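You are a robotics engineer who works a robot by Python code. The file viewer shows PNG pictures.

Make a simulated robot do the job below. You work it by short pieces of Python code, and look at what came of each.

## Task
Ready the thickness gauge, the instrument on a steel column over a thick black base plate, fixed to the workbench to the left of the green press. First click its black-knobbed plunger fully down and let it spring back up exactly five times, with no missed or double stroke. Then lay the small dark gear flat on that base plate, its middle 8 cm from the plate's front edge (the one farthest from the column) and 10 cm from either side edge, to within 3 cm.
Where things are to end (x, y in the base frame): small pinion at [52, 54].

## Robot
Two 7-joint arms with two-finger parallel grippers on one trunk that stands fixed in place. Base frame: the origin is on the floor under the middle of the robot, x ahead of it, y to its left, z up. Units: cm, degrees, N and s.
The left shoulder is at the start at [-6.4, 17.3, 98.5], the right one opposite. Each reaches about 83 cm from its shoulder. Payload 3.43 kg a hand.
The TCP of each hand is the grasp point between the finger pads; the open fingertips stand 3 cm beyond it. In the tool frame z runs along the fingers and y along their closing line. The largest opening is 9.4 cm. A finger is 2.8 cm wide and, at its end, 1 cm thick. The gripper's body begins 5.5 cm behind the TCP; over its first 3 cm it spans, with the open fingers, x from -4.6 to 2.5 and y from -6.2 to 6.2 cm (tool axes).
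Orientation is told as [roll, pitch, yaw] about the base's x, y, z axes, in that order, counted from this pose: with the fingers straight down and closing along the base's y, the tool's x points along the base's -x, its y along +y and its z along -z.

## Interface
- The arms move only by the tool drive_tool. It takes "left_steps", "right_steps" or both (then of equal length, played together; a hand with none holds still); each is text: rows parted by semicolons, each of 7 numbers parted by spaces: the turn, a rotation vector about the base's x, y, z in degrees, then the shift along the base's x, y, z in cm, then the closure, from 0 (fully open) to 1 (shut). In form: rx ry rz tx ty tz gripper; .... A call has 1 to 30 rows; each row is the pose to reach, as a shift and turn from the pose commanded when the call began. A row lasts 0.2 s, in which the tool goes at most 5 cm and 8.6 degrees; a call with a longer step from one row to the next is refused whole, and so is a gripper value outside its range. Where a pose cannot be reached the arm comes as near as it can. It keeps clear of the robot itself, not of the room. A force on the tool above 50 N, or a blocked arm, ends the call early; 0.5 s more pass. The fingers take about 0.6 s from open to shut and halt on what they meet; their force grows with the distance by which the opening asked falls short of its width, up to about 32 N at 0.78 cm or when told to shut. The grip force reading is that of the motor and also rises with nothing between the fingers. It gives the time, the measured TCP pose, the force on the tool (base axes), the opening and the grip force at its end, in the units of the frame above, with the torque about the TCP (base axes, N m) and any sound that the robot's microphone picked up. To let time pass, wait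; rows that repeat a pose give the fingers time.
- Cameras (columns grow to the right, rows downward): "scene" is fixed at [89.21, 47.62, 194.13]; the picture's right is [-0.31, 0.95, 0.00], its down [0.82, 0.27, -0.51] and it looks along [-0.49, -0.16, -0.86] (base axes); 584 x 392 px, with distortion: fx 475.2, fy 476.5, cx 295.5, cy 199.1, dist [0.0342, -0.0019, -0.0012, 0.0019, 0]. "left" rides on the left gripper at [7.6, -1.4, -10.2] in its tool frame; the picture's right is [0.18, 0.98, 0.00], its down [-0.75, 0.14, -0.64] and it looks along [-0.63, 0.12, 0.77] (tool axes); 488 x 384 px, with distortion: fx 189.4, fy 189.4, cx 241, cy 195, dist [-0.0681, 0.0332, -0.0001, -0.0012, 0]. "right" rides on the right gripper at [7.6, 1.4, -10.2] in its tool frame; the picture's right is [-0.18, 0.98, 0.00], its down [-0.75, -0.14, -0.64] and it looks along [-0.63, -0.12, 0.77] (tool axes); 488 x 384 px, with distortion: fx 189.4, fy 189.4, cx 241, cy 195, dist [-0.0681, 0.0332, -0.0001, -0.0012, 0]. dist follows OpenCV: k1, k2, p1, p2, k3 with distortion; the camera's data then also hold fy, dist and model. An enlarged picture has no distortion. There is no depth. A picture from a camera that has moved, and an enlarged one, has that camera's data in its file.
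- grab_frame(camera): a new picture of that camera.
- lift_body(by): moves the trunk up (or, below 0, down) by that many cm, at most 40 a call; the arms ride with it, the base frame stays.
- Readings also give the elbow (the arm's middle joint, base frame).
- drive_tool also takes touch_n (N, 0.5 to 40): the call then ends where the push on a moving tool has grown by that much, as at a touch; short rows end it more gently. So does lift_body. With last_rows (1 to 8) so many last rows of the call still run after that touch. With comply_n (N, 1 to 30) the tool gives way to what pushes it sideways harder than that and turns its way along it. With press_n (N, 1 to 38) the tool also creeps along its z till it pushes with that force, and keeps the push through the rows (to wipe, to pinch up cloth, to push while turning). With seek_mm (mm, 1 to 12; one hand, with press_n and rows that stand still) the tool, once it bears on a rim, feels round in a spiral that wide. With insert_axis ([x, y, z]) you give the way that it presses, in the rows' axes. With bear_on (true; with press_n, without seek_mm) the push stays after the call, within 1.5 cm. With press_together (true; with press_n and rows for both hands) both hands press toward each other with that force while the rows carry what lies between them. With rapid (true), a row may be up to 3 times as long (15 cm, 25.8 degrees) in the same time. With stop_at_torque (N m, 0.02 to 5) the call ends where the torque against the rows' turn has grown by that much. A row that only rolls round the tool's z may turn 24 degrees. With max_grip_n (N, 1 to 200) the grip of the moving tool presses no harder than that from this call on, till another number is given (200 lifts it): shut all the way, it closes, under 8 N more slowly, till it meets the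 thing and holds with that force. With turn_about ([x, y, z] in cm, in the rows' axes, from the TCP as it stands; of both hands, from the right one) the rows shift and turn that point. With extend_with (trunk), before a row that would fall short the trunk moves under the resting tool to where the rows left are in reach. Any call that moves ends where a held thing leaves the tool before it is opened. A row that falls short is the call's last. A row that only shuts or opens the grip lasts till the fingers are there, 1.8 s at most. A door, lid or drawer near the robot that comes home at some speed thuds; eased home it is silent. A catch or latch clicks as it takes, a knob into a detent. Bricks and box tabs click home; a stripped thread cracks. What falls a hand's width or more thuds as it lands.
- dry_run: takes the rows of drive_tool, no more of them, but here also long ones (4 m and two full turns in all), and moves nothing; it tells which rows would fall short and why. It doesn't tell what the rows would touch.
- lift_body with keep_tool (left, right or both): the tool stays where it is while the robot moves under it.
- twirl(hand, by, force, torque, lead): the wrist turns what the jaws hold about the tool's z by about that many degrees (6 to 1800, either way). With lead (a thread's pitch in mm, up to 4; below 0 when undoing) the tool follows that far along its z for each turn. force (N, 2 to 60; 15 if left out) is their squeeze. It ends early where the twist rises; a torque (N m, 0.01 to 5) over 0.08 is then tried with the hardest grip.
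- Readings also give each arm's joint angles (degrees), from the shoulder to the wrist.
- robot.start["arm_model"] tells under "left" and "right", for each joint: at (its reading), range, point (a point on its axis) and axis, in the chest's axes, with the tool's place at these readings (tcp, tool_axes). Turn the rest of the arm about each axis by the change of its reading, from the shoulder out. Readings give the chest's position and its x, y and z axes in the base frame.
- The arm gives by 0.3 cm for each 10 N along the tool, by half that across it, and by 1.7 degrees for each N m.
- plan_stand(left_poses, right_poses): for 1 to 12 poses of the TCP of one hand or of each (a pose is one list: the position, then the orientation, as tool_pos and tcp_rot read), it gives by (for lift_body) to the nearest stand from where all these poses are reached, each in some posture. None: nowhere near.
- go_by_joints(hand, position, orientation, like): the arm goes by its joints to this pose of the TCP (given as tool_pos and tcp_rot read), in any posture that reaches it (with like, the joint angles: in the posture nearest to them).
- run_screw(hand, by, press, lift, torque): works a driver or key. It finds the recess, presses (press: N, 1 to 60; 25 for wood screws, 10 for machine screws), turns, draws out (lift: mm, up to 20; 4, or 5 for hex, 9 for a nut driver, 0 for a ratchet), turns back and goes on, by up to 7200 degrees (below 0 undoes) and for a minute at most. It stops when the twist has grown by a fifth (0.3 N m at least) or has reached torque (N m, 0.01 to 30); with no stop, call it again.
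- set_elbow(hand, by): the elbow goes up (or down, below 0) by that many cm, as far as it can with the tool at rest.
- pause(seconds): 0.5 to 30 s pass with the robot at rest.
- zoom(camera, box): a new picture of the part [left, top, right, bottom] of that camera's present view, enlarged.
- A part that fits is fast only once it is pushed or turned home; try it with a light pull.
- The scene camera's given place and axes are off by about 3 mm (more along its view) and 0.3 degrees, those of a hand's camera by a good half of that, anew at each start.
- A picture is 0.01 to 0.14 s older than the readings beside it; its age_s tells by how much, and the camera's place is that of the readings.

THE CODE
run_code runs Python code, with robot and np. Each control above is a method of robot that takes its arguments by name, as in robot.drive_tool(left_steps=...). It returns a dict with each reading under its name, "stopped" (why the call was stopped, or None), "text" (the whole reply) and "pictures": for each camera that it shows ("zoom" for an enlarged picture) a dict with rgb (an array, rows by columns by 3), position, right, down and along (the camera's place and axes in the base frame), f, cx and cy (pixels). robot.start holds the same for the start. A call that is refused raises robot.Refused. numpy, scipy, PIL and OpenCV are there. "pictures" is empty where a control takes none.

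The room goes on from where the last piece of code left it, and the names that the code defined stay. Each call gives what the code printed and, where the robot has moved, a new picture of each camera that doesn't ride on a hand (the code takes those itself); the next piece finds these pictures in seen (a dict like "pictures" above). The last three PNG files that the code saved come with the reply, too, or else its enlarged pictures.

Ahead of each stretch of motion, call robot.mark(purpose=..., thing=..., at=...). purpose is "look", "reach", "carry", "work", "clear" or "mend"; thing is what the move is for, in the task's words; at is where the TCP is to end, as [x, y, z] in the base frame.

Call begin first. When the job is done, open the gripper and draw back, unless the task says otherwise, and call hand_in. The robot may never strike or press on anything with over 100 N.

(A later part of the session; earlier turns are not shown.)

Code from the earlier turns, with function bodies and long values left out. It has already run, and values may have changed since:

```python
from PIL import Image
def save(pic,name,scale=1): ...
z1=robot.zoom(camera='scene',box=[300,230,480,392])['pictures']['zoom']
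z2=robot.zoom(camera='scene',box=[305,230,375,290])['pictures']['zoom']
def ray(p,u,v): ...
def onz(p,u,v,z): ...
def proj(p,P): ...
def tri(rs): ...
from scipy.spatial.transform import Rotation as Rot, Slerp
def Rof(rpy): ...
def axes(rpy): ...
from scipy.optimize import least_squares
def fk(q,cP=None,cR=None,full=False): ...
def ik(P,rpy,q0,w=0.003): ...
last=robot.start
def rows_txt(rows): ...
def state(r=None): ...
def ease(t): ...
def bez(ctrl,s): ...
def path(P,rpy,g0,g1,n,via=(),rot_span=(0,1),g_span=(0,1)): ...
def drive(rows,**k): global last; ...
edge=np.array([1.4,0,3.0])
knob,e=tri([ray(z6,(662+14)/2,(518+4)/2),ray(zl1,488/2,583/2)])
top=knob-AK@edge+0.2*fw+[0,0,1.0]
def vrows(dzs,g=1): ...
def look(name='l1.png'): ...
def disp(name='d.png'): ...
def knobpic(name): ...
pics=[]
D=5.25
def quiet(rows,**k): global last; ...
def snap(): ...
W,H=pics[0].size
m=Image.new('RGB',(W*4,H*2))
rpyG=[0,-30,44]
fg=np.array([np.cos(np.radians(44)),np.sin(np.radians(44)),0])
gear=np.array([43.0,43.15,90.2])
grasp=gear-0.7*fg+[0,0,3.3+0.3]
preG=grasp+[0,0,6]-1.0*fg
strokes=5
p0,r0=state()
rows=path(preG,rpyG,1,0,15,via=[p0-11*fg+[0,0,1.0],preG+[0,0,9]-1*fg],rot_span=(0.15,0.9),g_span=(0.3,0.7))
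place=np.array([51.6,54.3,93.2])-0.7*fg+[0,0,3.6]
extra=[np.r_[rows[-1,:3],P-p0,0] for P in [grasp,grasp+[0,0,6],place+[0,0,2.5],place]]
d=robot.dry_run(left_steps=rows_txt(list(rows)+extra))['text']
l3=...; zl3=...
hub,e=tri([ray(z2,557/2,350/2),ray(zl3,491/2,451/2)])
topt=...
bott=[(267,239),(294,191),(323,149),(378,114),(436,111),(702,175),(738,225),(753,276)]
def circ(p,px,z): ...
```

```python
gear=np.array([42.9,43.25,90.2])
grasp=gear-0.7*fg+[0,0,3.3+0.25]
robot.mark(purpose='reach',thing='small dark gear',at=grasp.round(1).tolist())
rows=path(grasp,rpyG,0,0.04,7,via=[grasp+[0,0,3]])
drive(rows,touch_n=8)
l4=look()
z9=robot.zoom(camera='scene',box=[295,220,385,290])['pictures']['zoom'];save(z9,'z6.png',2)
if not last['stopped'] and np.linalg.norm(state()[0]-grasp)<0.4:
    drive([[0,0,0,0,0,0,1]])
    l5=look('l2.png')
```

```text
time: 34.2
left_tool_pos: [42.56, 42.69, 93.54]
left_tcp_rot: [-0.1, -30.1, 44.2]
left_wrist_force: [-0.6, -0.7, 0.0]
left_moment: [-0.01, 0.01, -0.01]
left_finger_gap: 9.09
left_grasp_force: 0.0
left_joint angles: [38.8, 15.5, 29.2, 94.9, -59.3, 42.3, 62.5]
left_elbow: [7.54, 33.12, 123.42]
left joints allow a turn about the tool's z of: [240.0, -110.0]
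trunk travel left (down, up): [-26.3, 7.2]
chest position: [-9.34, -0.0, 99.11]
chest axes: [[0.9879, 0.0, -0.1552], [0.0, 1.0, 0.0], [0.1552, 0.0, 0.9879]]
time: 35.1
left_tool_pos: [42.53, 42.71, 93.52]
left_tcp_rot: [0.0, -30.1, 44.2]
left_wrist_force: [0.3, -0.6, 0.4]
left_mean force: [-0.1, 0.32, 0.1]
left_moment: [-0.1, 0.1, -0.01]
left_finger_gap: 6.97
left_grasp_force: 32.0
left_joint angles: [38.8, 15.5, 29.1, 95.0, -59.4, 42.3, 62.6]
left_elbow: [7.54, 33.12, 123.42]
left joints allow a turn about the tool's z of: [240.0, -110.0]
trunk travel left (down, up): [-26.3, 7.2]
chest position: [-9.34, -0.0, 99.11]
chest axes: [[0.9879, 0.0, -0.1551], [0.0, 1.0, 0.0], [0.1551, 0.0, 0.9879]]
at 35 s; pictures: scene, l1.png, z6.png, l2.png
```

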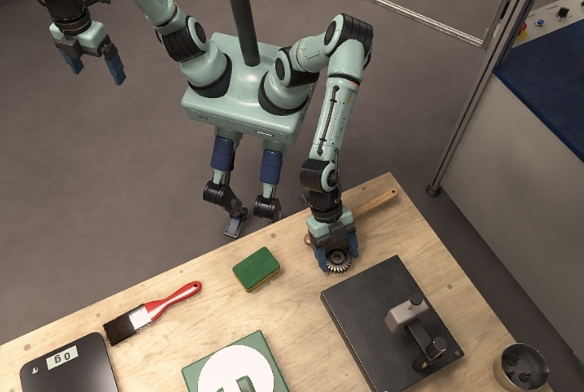

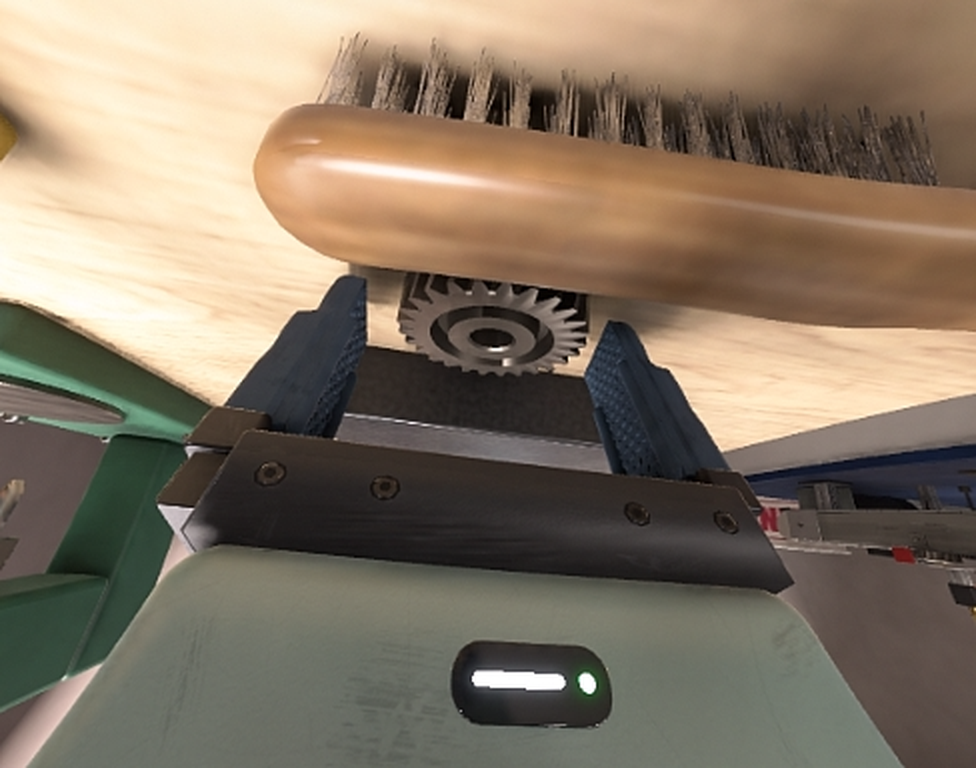

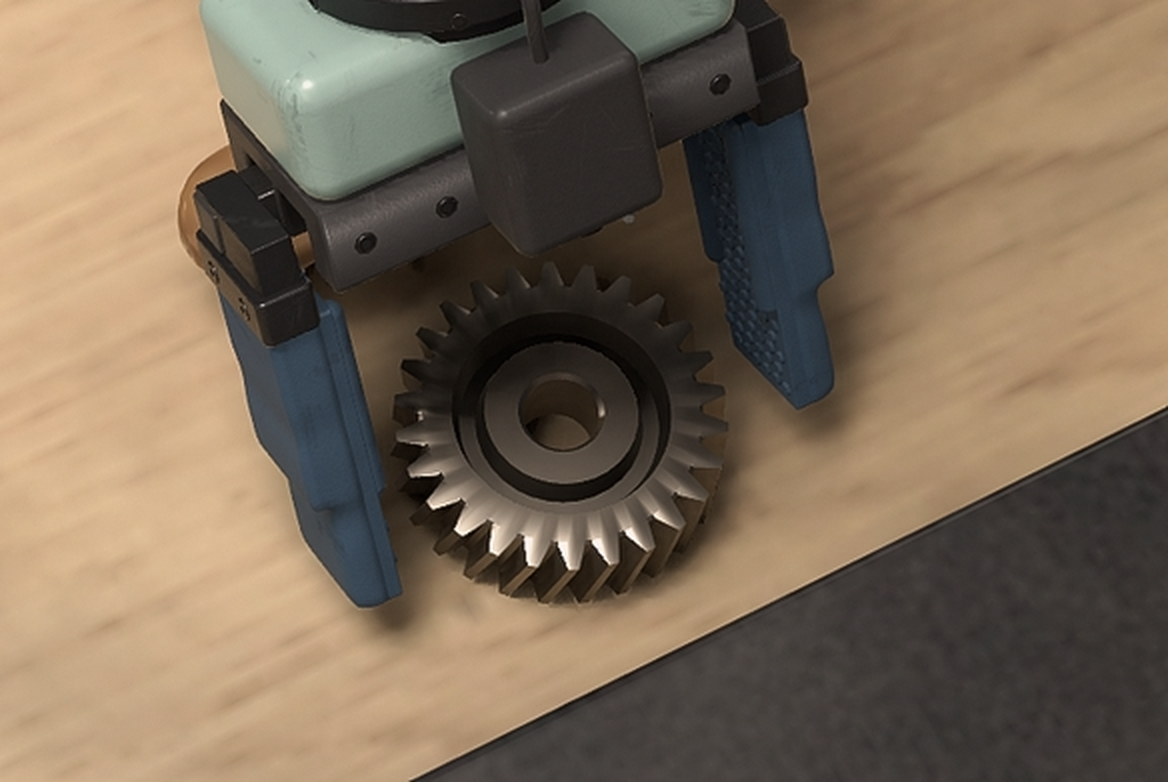

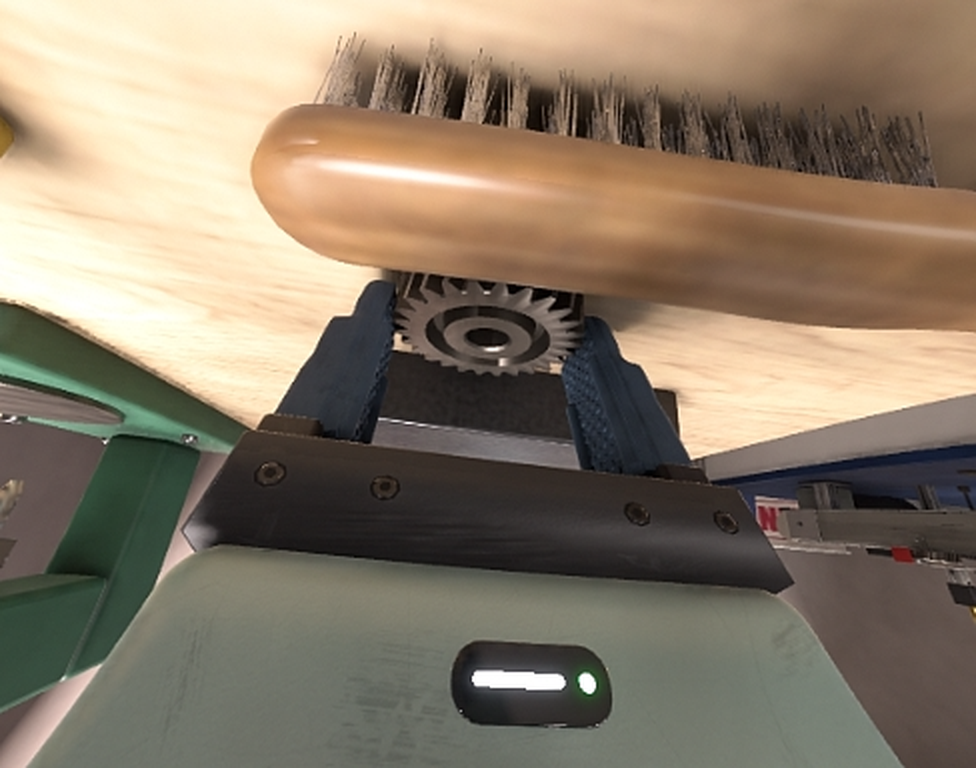

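```python
pg,_=state()
place=pg+np.array([51.8-43.0,54.35-43.15,4.0])
over=place+[0,0,1.2]
rows=path(over,rpyG,1,1,14,via=[pg+[0,0,6],pg+[0,0,8.5],over+[0,0,2.2]-2*fg])
rows[:,:3]=0
for r in rows: print((r[3:6]@fg).round(2),r[5].round(2))
d=robot.dry_run(left_steps=rows_txt(list(rows)+[rows[-1]-[0,0,0,0,0,1.5,0]]))['text'];print(d)
ok=all(r[5]>5.0 for r in rows if r[3:6]@fg>2.0)
print(ok)
if 'every row' in d and ok:
    robot.mark(purpose='carry',thing='small dark gear',at=place.round(1).tolist())
    drive(rows)
    l6=look()
    z10=robot.zoom(camera='scene',box=[320,240,440,340])['pictures']['zoom'];save(z10,'z6.png',2)
```

```text
0.0 0.35
0.01 1.26
0.07 2.54
0.32 3.93
0.95 5.22
2.13 6.23
3.91 6.86
6.16 7.09
8.58 6.98
10.78 6.61
12.46 6.13
13.5 5.67
13.98 5.33
14.11 5.2
every row is in reach
True
time: 38.4
left_tool_pos: [51.53, 53.92, 98.84]
left_tcp_rot: [0.0, -30.1, 44.2]
left_wrist_force: [-0.5, 0.2, -4.8]
left_moment: [-0.04, 0.01, 0.03]
left_finger_gap: 6.97
left_grasp_force: 31.9
left_joint angles: [32.4, 40.2, 29.9, 36.6, -50.1, 65.0, 28.3]
left_elbow: [16.56, 35.35, 112.98]
left joints allow a turn about the tool's z of: [200.0, -150.0]
trunk travel left (down, up): [-26.3, 7.2]
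chest position: [-9.23, -0.1, 99.04]
chest axes: [[0.9879, 0.0, -0.1554], [0.0, 1.0, -0.0002], [0.1554, 0.0002, 0.9879]]
at 38 s; pictures: scene, l1.png, z6.png
```

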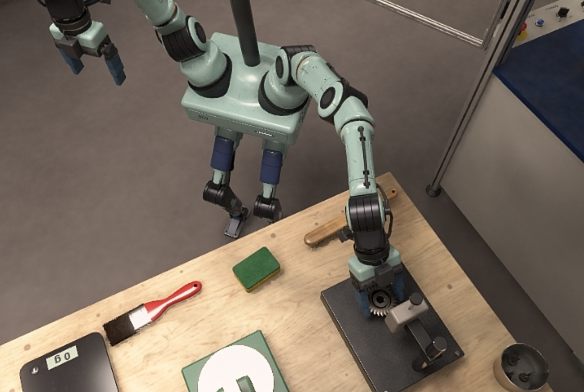

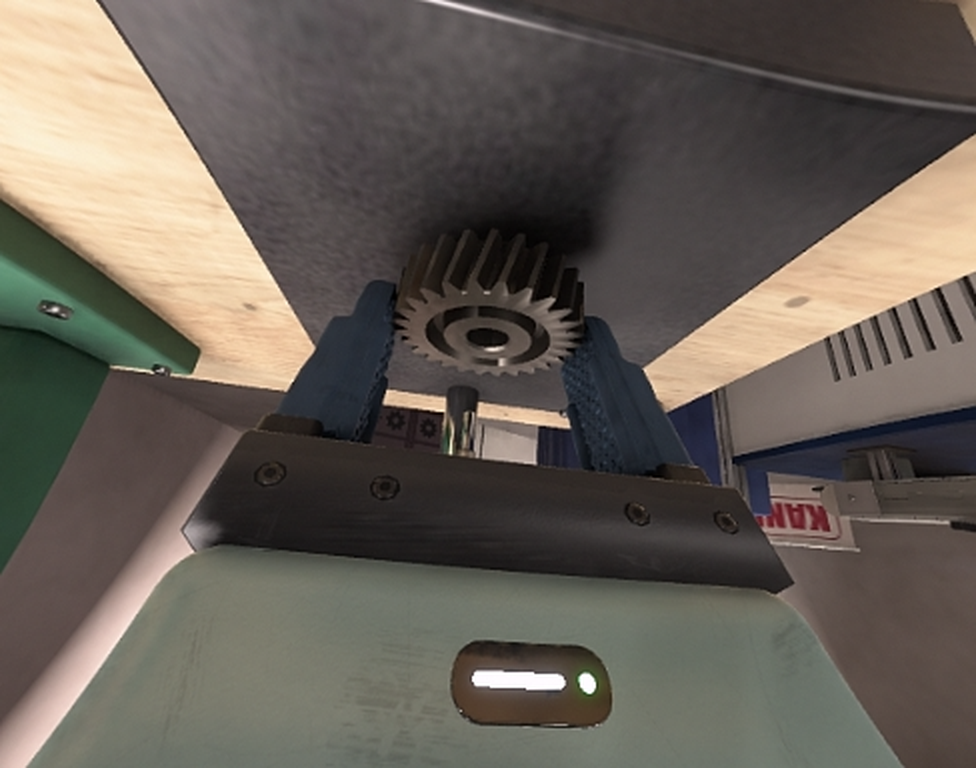

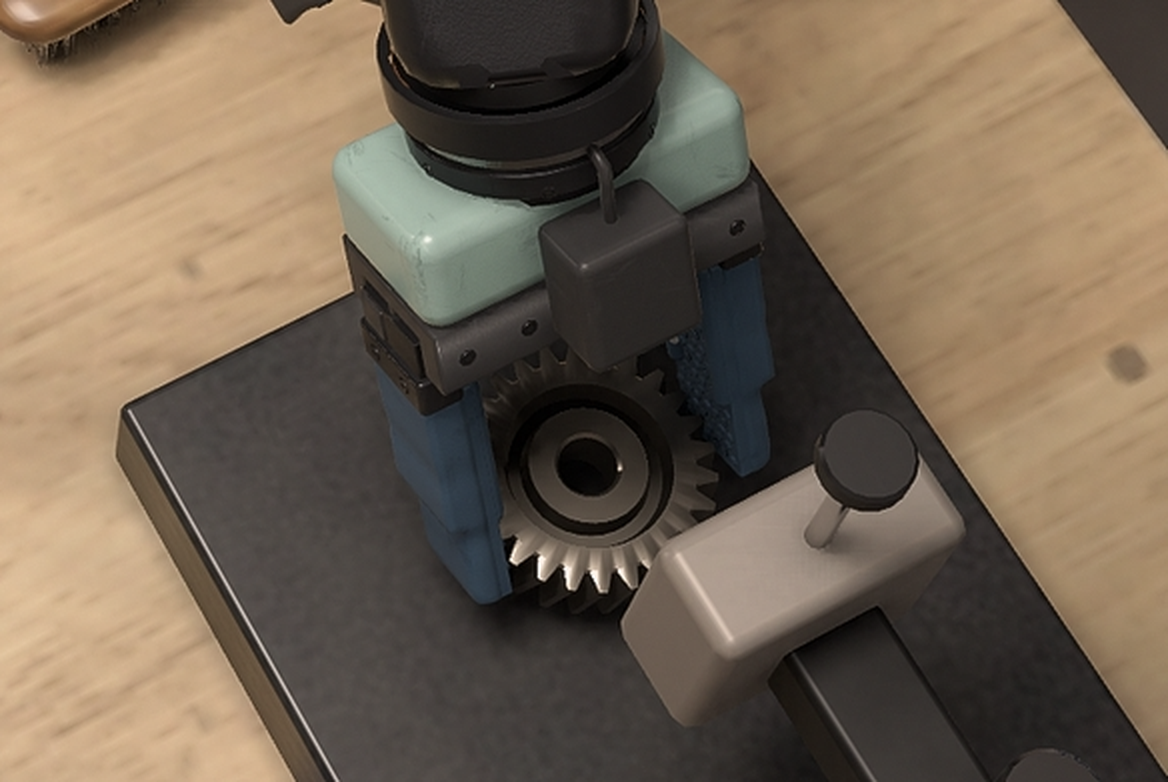

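```python
print(onz(z10,588/2,466/2,92.15+5.32).round(2))
robot.mark(purpose='carry',thing='small dark gear',at=place.round(1).tolist())
drive(vrows([-0.4,-0.75,-1.0,-1.2,-1.35,-1.5,-1.65,-1.8]),touch_n=4)
l7=look()
```

```text
[52.06 54.25 97.47]
time: 40.4
left_tool_pos: [51.42, 53.95, 97.73]
left_tcp_rot: [0.0, -30.1, 44.2]
left_wrist_force: [-0.3, 0.7, -2.5]
left_moment: [0.01, -0.04, 0.02]
left_finger_gap: 6.97
left_grasp_force: 32.2
left_joint angles: [33.3, 39.8, 29.5, 39.7, -50.0, 62.7, 29.7]
left_elbow: [16.36, 35.78, 112.56]
left joints allow a turn about the tool's z of: [200.0, -150.0]
trunk travel left (down, up): [-26.4, 7.2]
chest position: [-9.24, -0.11, 99.03]
chest axes: [[0.9879, 0.0, -0.1552], [0.0, 1.0, -0.0001], [0.1552, 0.0001, 0.9879]]
stopped in row 7 (left hand): the force on the tool changed by as much as was asked; the commanded pose now lies on the row's line, as far along as the tool got
at 40 s; pictures: scene, l1.png
```

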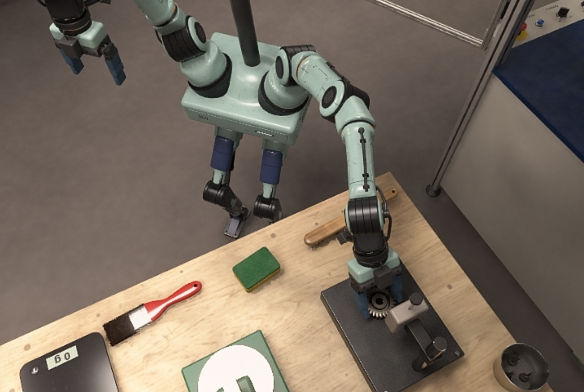

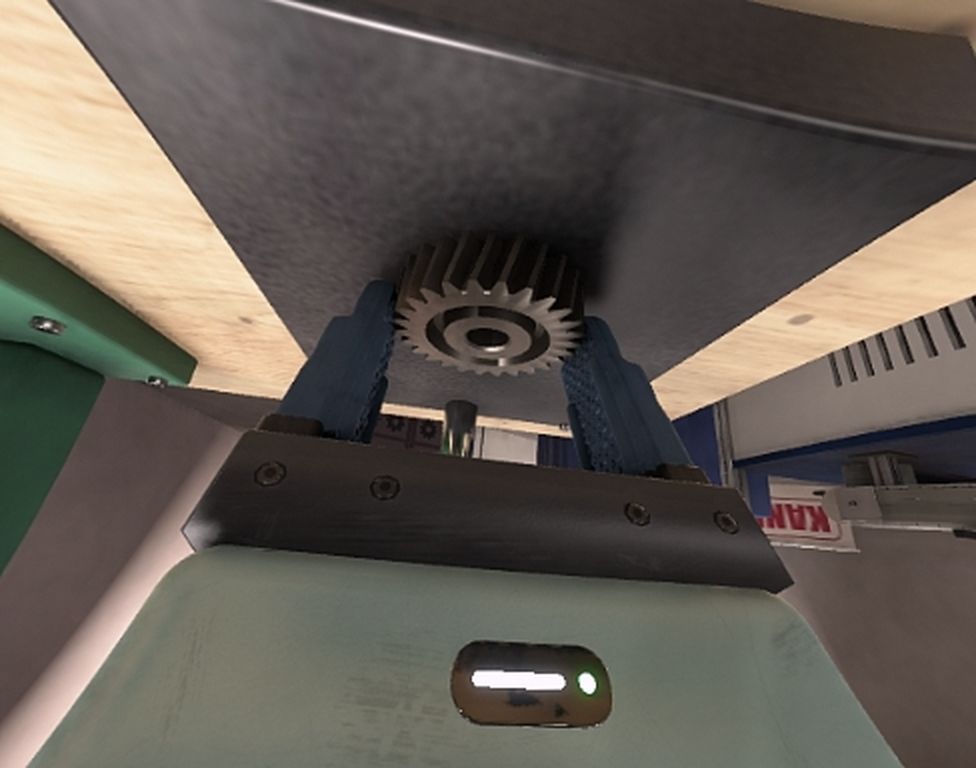

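```python
p0,_=state()
end=p0-19*fg+[0,0,13]
rows=path(end,rpyG,0,0,11,via=[p0-4*fg+[0,0,5.5]]);rows[:,:3]=0
d=robot.dry_run(left_steps=rows_txt(rows))['text'];print(d)
if 'every row' in d:
    robot.mark(purpose='clear',thing='small dark gear',at=end.round(1).tolist())
    r=quiet([[0,0,0,0,0,0,0]])
    if r['left_finger_gap']>8.8:
        drive(rows)
    l8=look()
    u,v=proj(l8,[52,54.3,96])
    zl8=robot.zoom(camera='left',box=[int(u-70),max(0,int(v-60)),int(u+70),int(v+50)])['pictures']['zoom'];save(zl8,'zl1.png',2)
    z11=robot.zoom(camera='scene',box=[300,230,480,392])['pictures']['zoom'];save(z11,'z6.png',2)
```

```text
every row is in reach
40.9 [51.42, 53.96, 97.77] [-0.1, -30.1, 44.2] [-0.7, 0.3, 0.1] 9.34 None []
time: 43.8
left_tool_pos: [37.66, 40.7, 110.6]
left_tcp_rot: [0.0, -29.9, 44.0]
left_wrist_force: [0.5, -0.5, -0.5]
left_moment: [0.02, 0.01, 0.0]
left_finger_gap: 9.34
left_grasp_force: 0.0
left_joint angles: [37.9, -2.2, 30.8, 86.6, -37.1, 60.0, 41.9]
left_elbow: [1.05, 28.1, 128.29]
left joints allow a turn about the tool's z of: [210.0, -130.0]
trunk travel left (down, up): [-26.4, 7.2]
chest position: [-9.25, -0.12, 99.03]
chest axes: [[0.9879, 0.0, -0.1552], [0.0, 1.0, 0.0], [0.1552, 0.0, 0.9879]]
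at 44 s; pictures: scene, l1.png, zl1.png, z6.png
```

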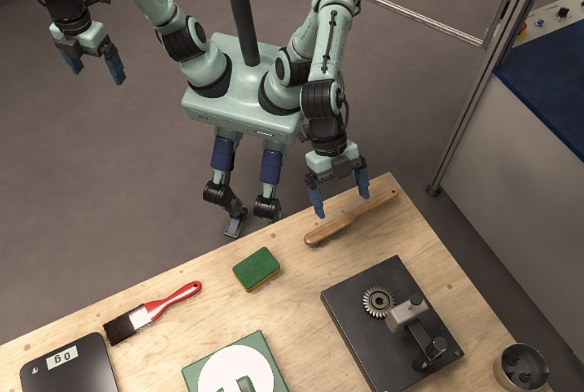

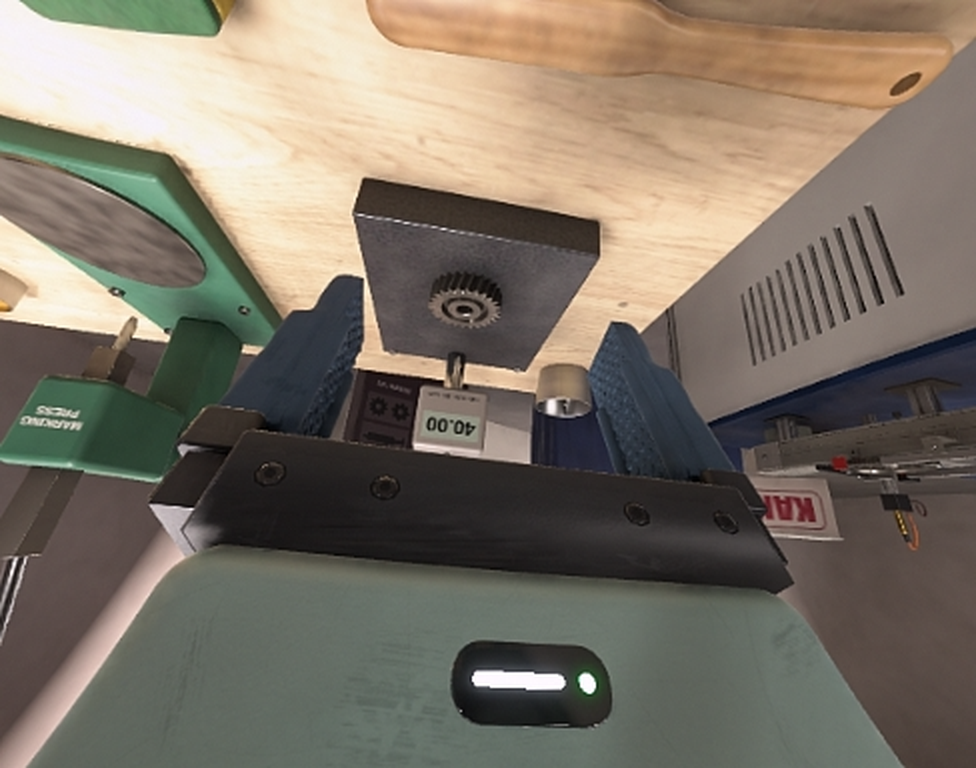

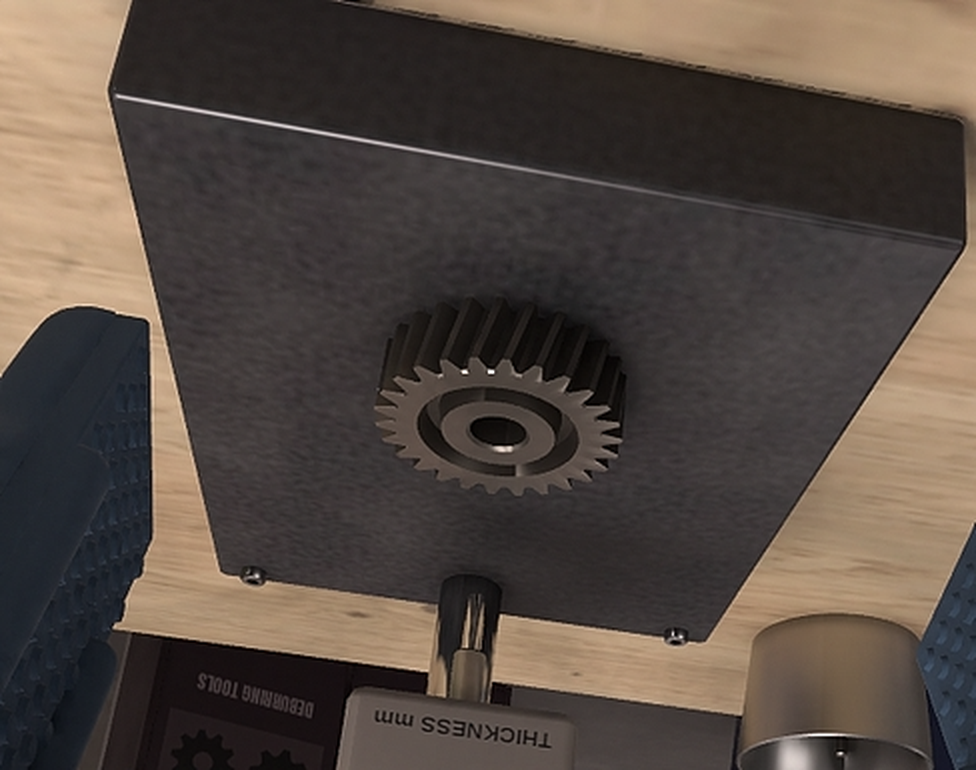

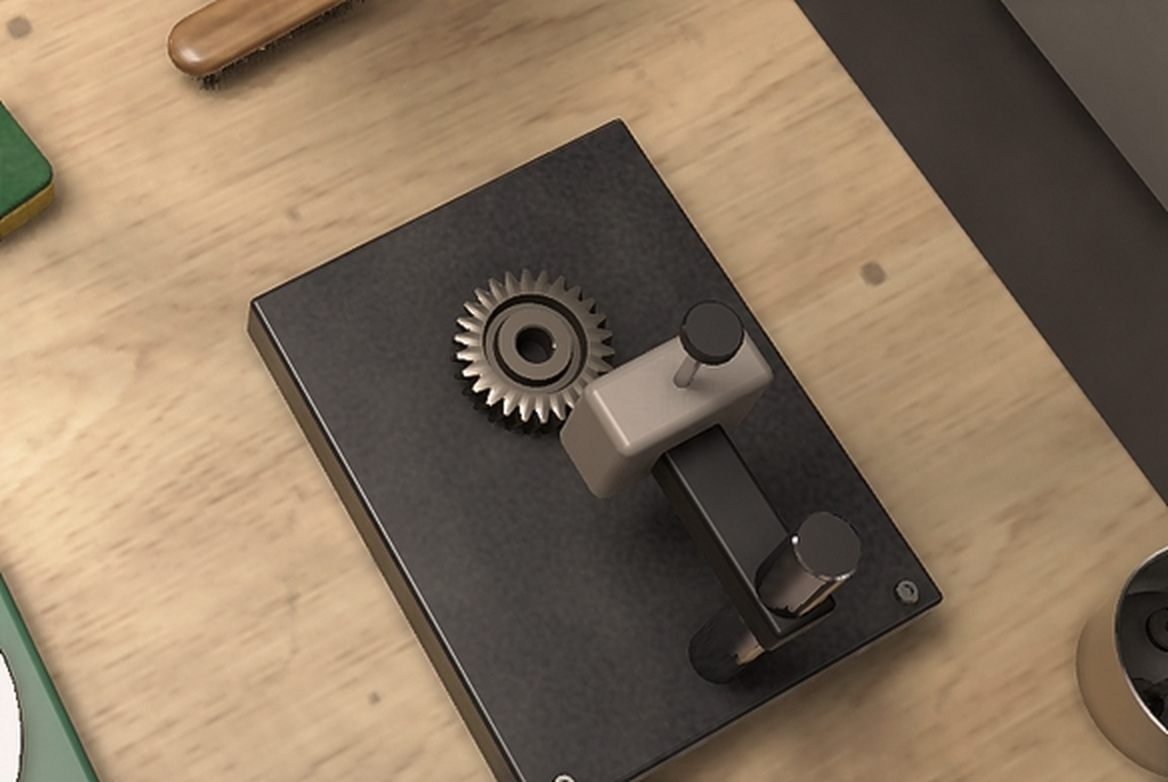

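```python
G,e=tri([ray(z11,535/2,343/2),ray(zl8,497/2,434/2)])
A_,ea=tri([ray(z11,250/2,301/2),ray(zl8,110/2,94/2)])
B_,eb=tri([ray(z11,620/2,118/2),ray(zl8,966/2,248/2)])
n=(B_-A_)[:2];w=np.linalg.norm(n);n/=w;f=np.array([n[1],-n[0]])
print(G.round(2),A_.round(2),B_.round(2),np.round([e[0],ea[0],eb[0]],2))
print('front',((G-A_)[:2]@f).round(2),'sides',((G-A_)[:2]@n).round(2),((B_-G)[:2]@n).round(2))
```

```text
[51.82 54.27 96.11] [53.09 41.81 94.02] [39.03 55.78 94.09] [0.07 0.14 0.1 ]
front 7.95 sides 9.69 10.13
at 44 s; pictures: none, as the robot has not moved
```

Request:
hand_in()

```text
Handed in.
```

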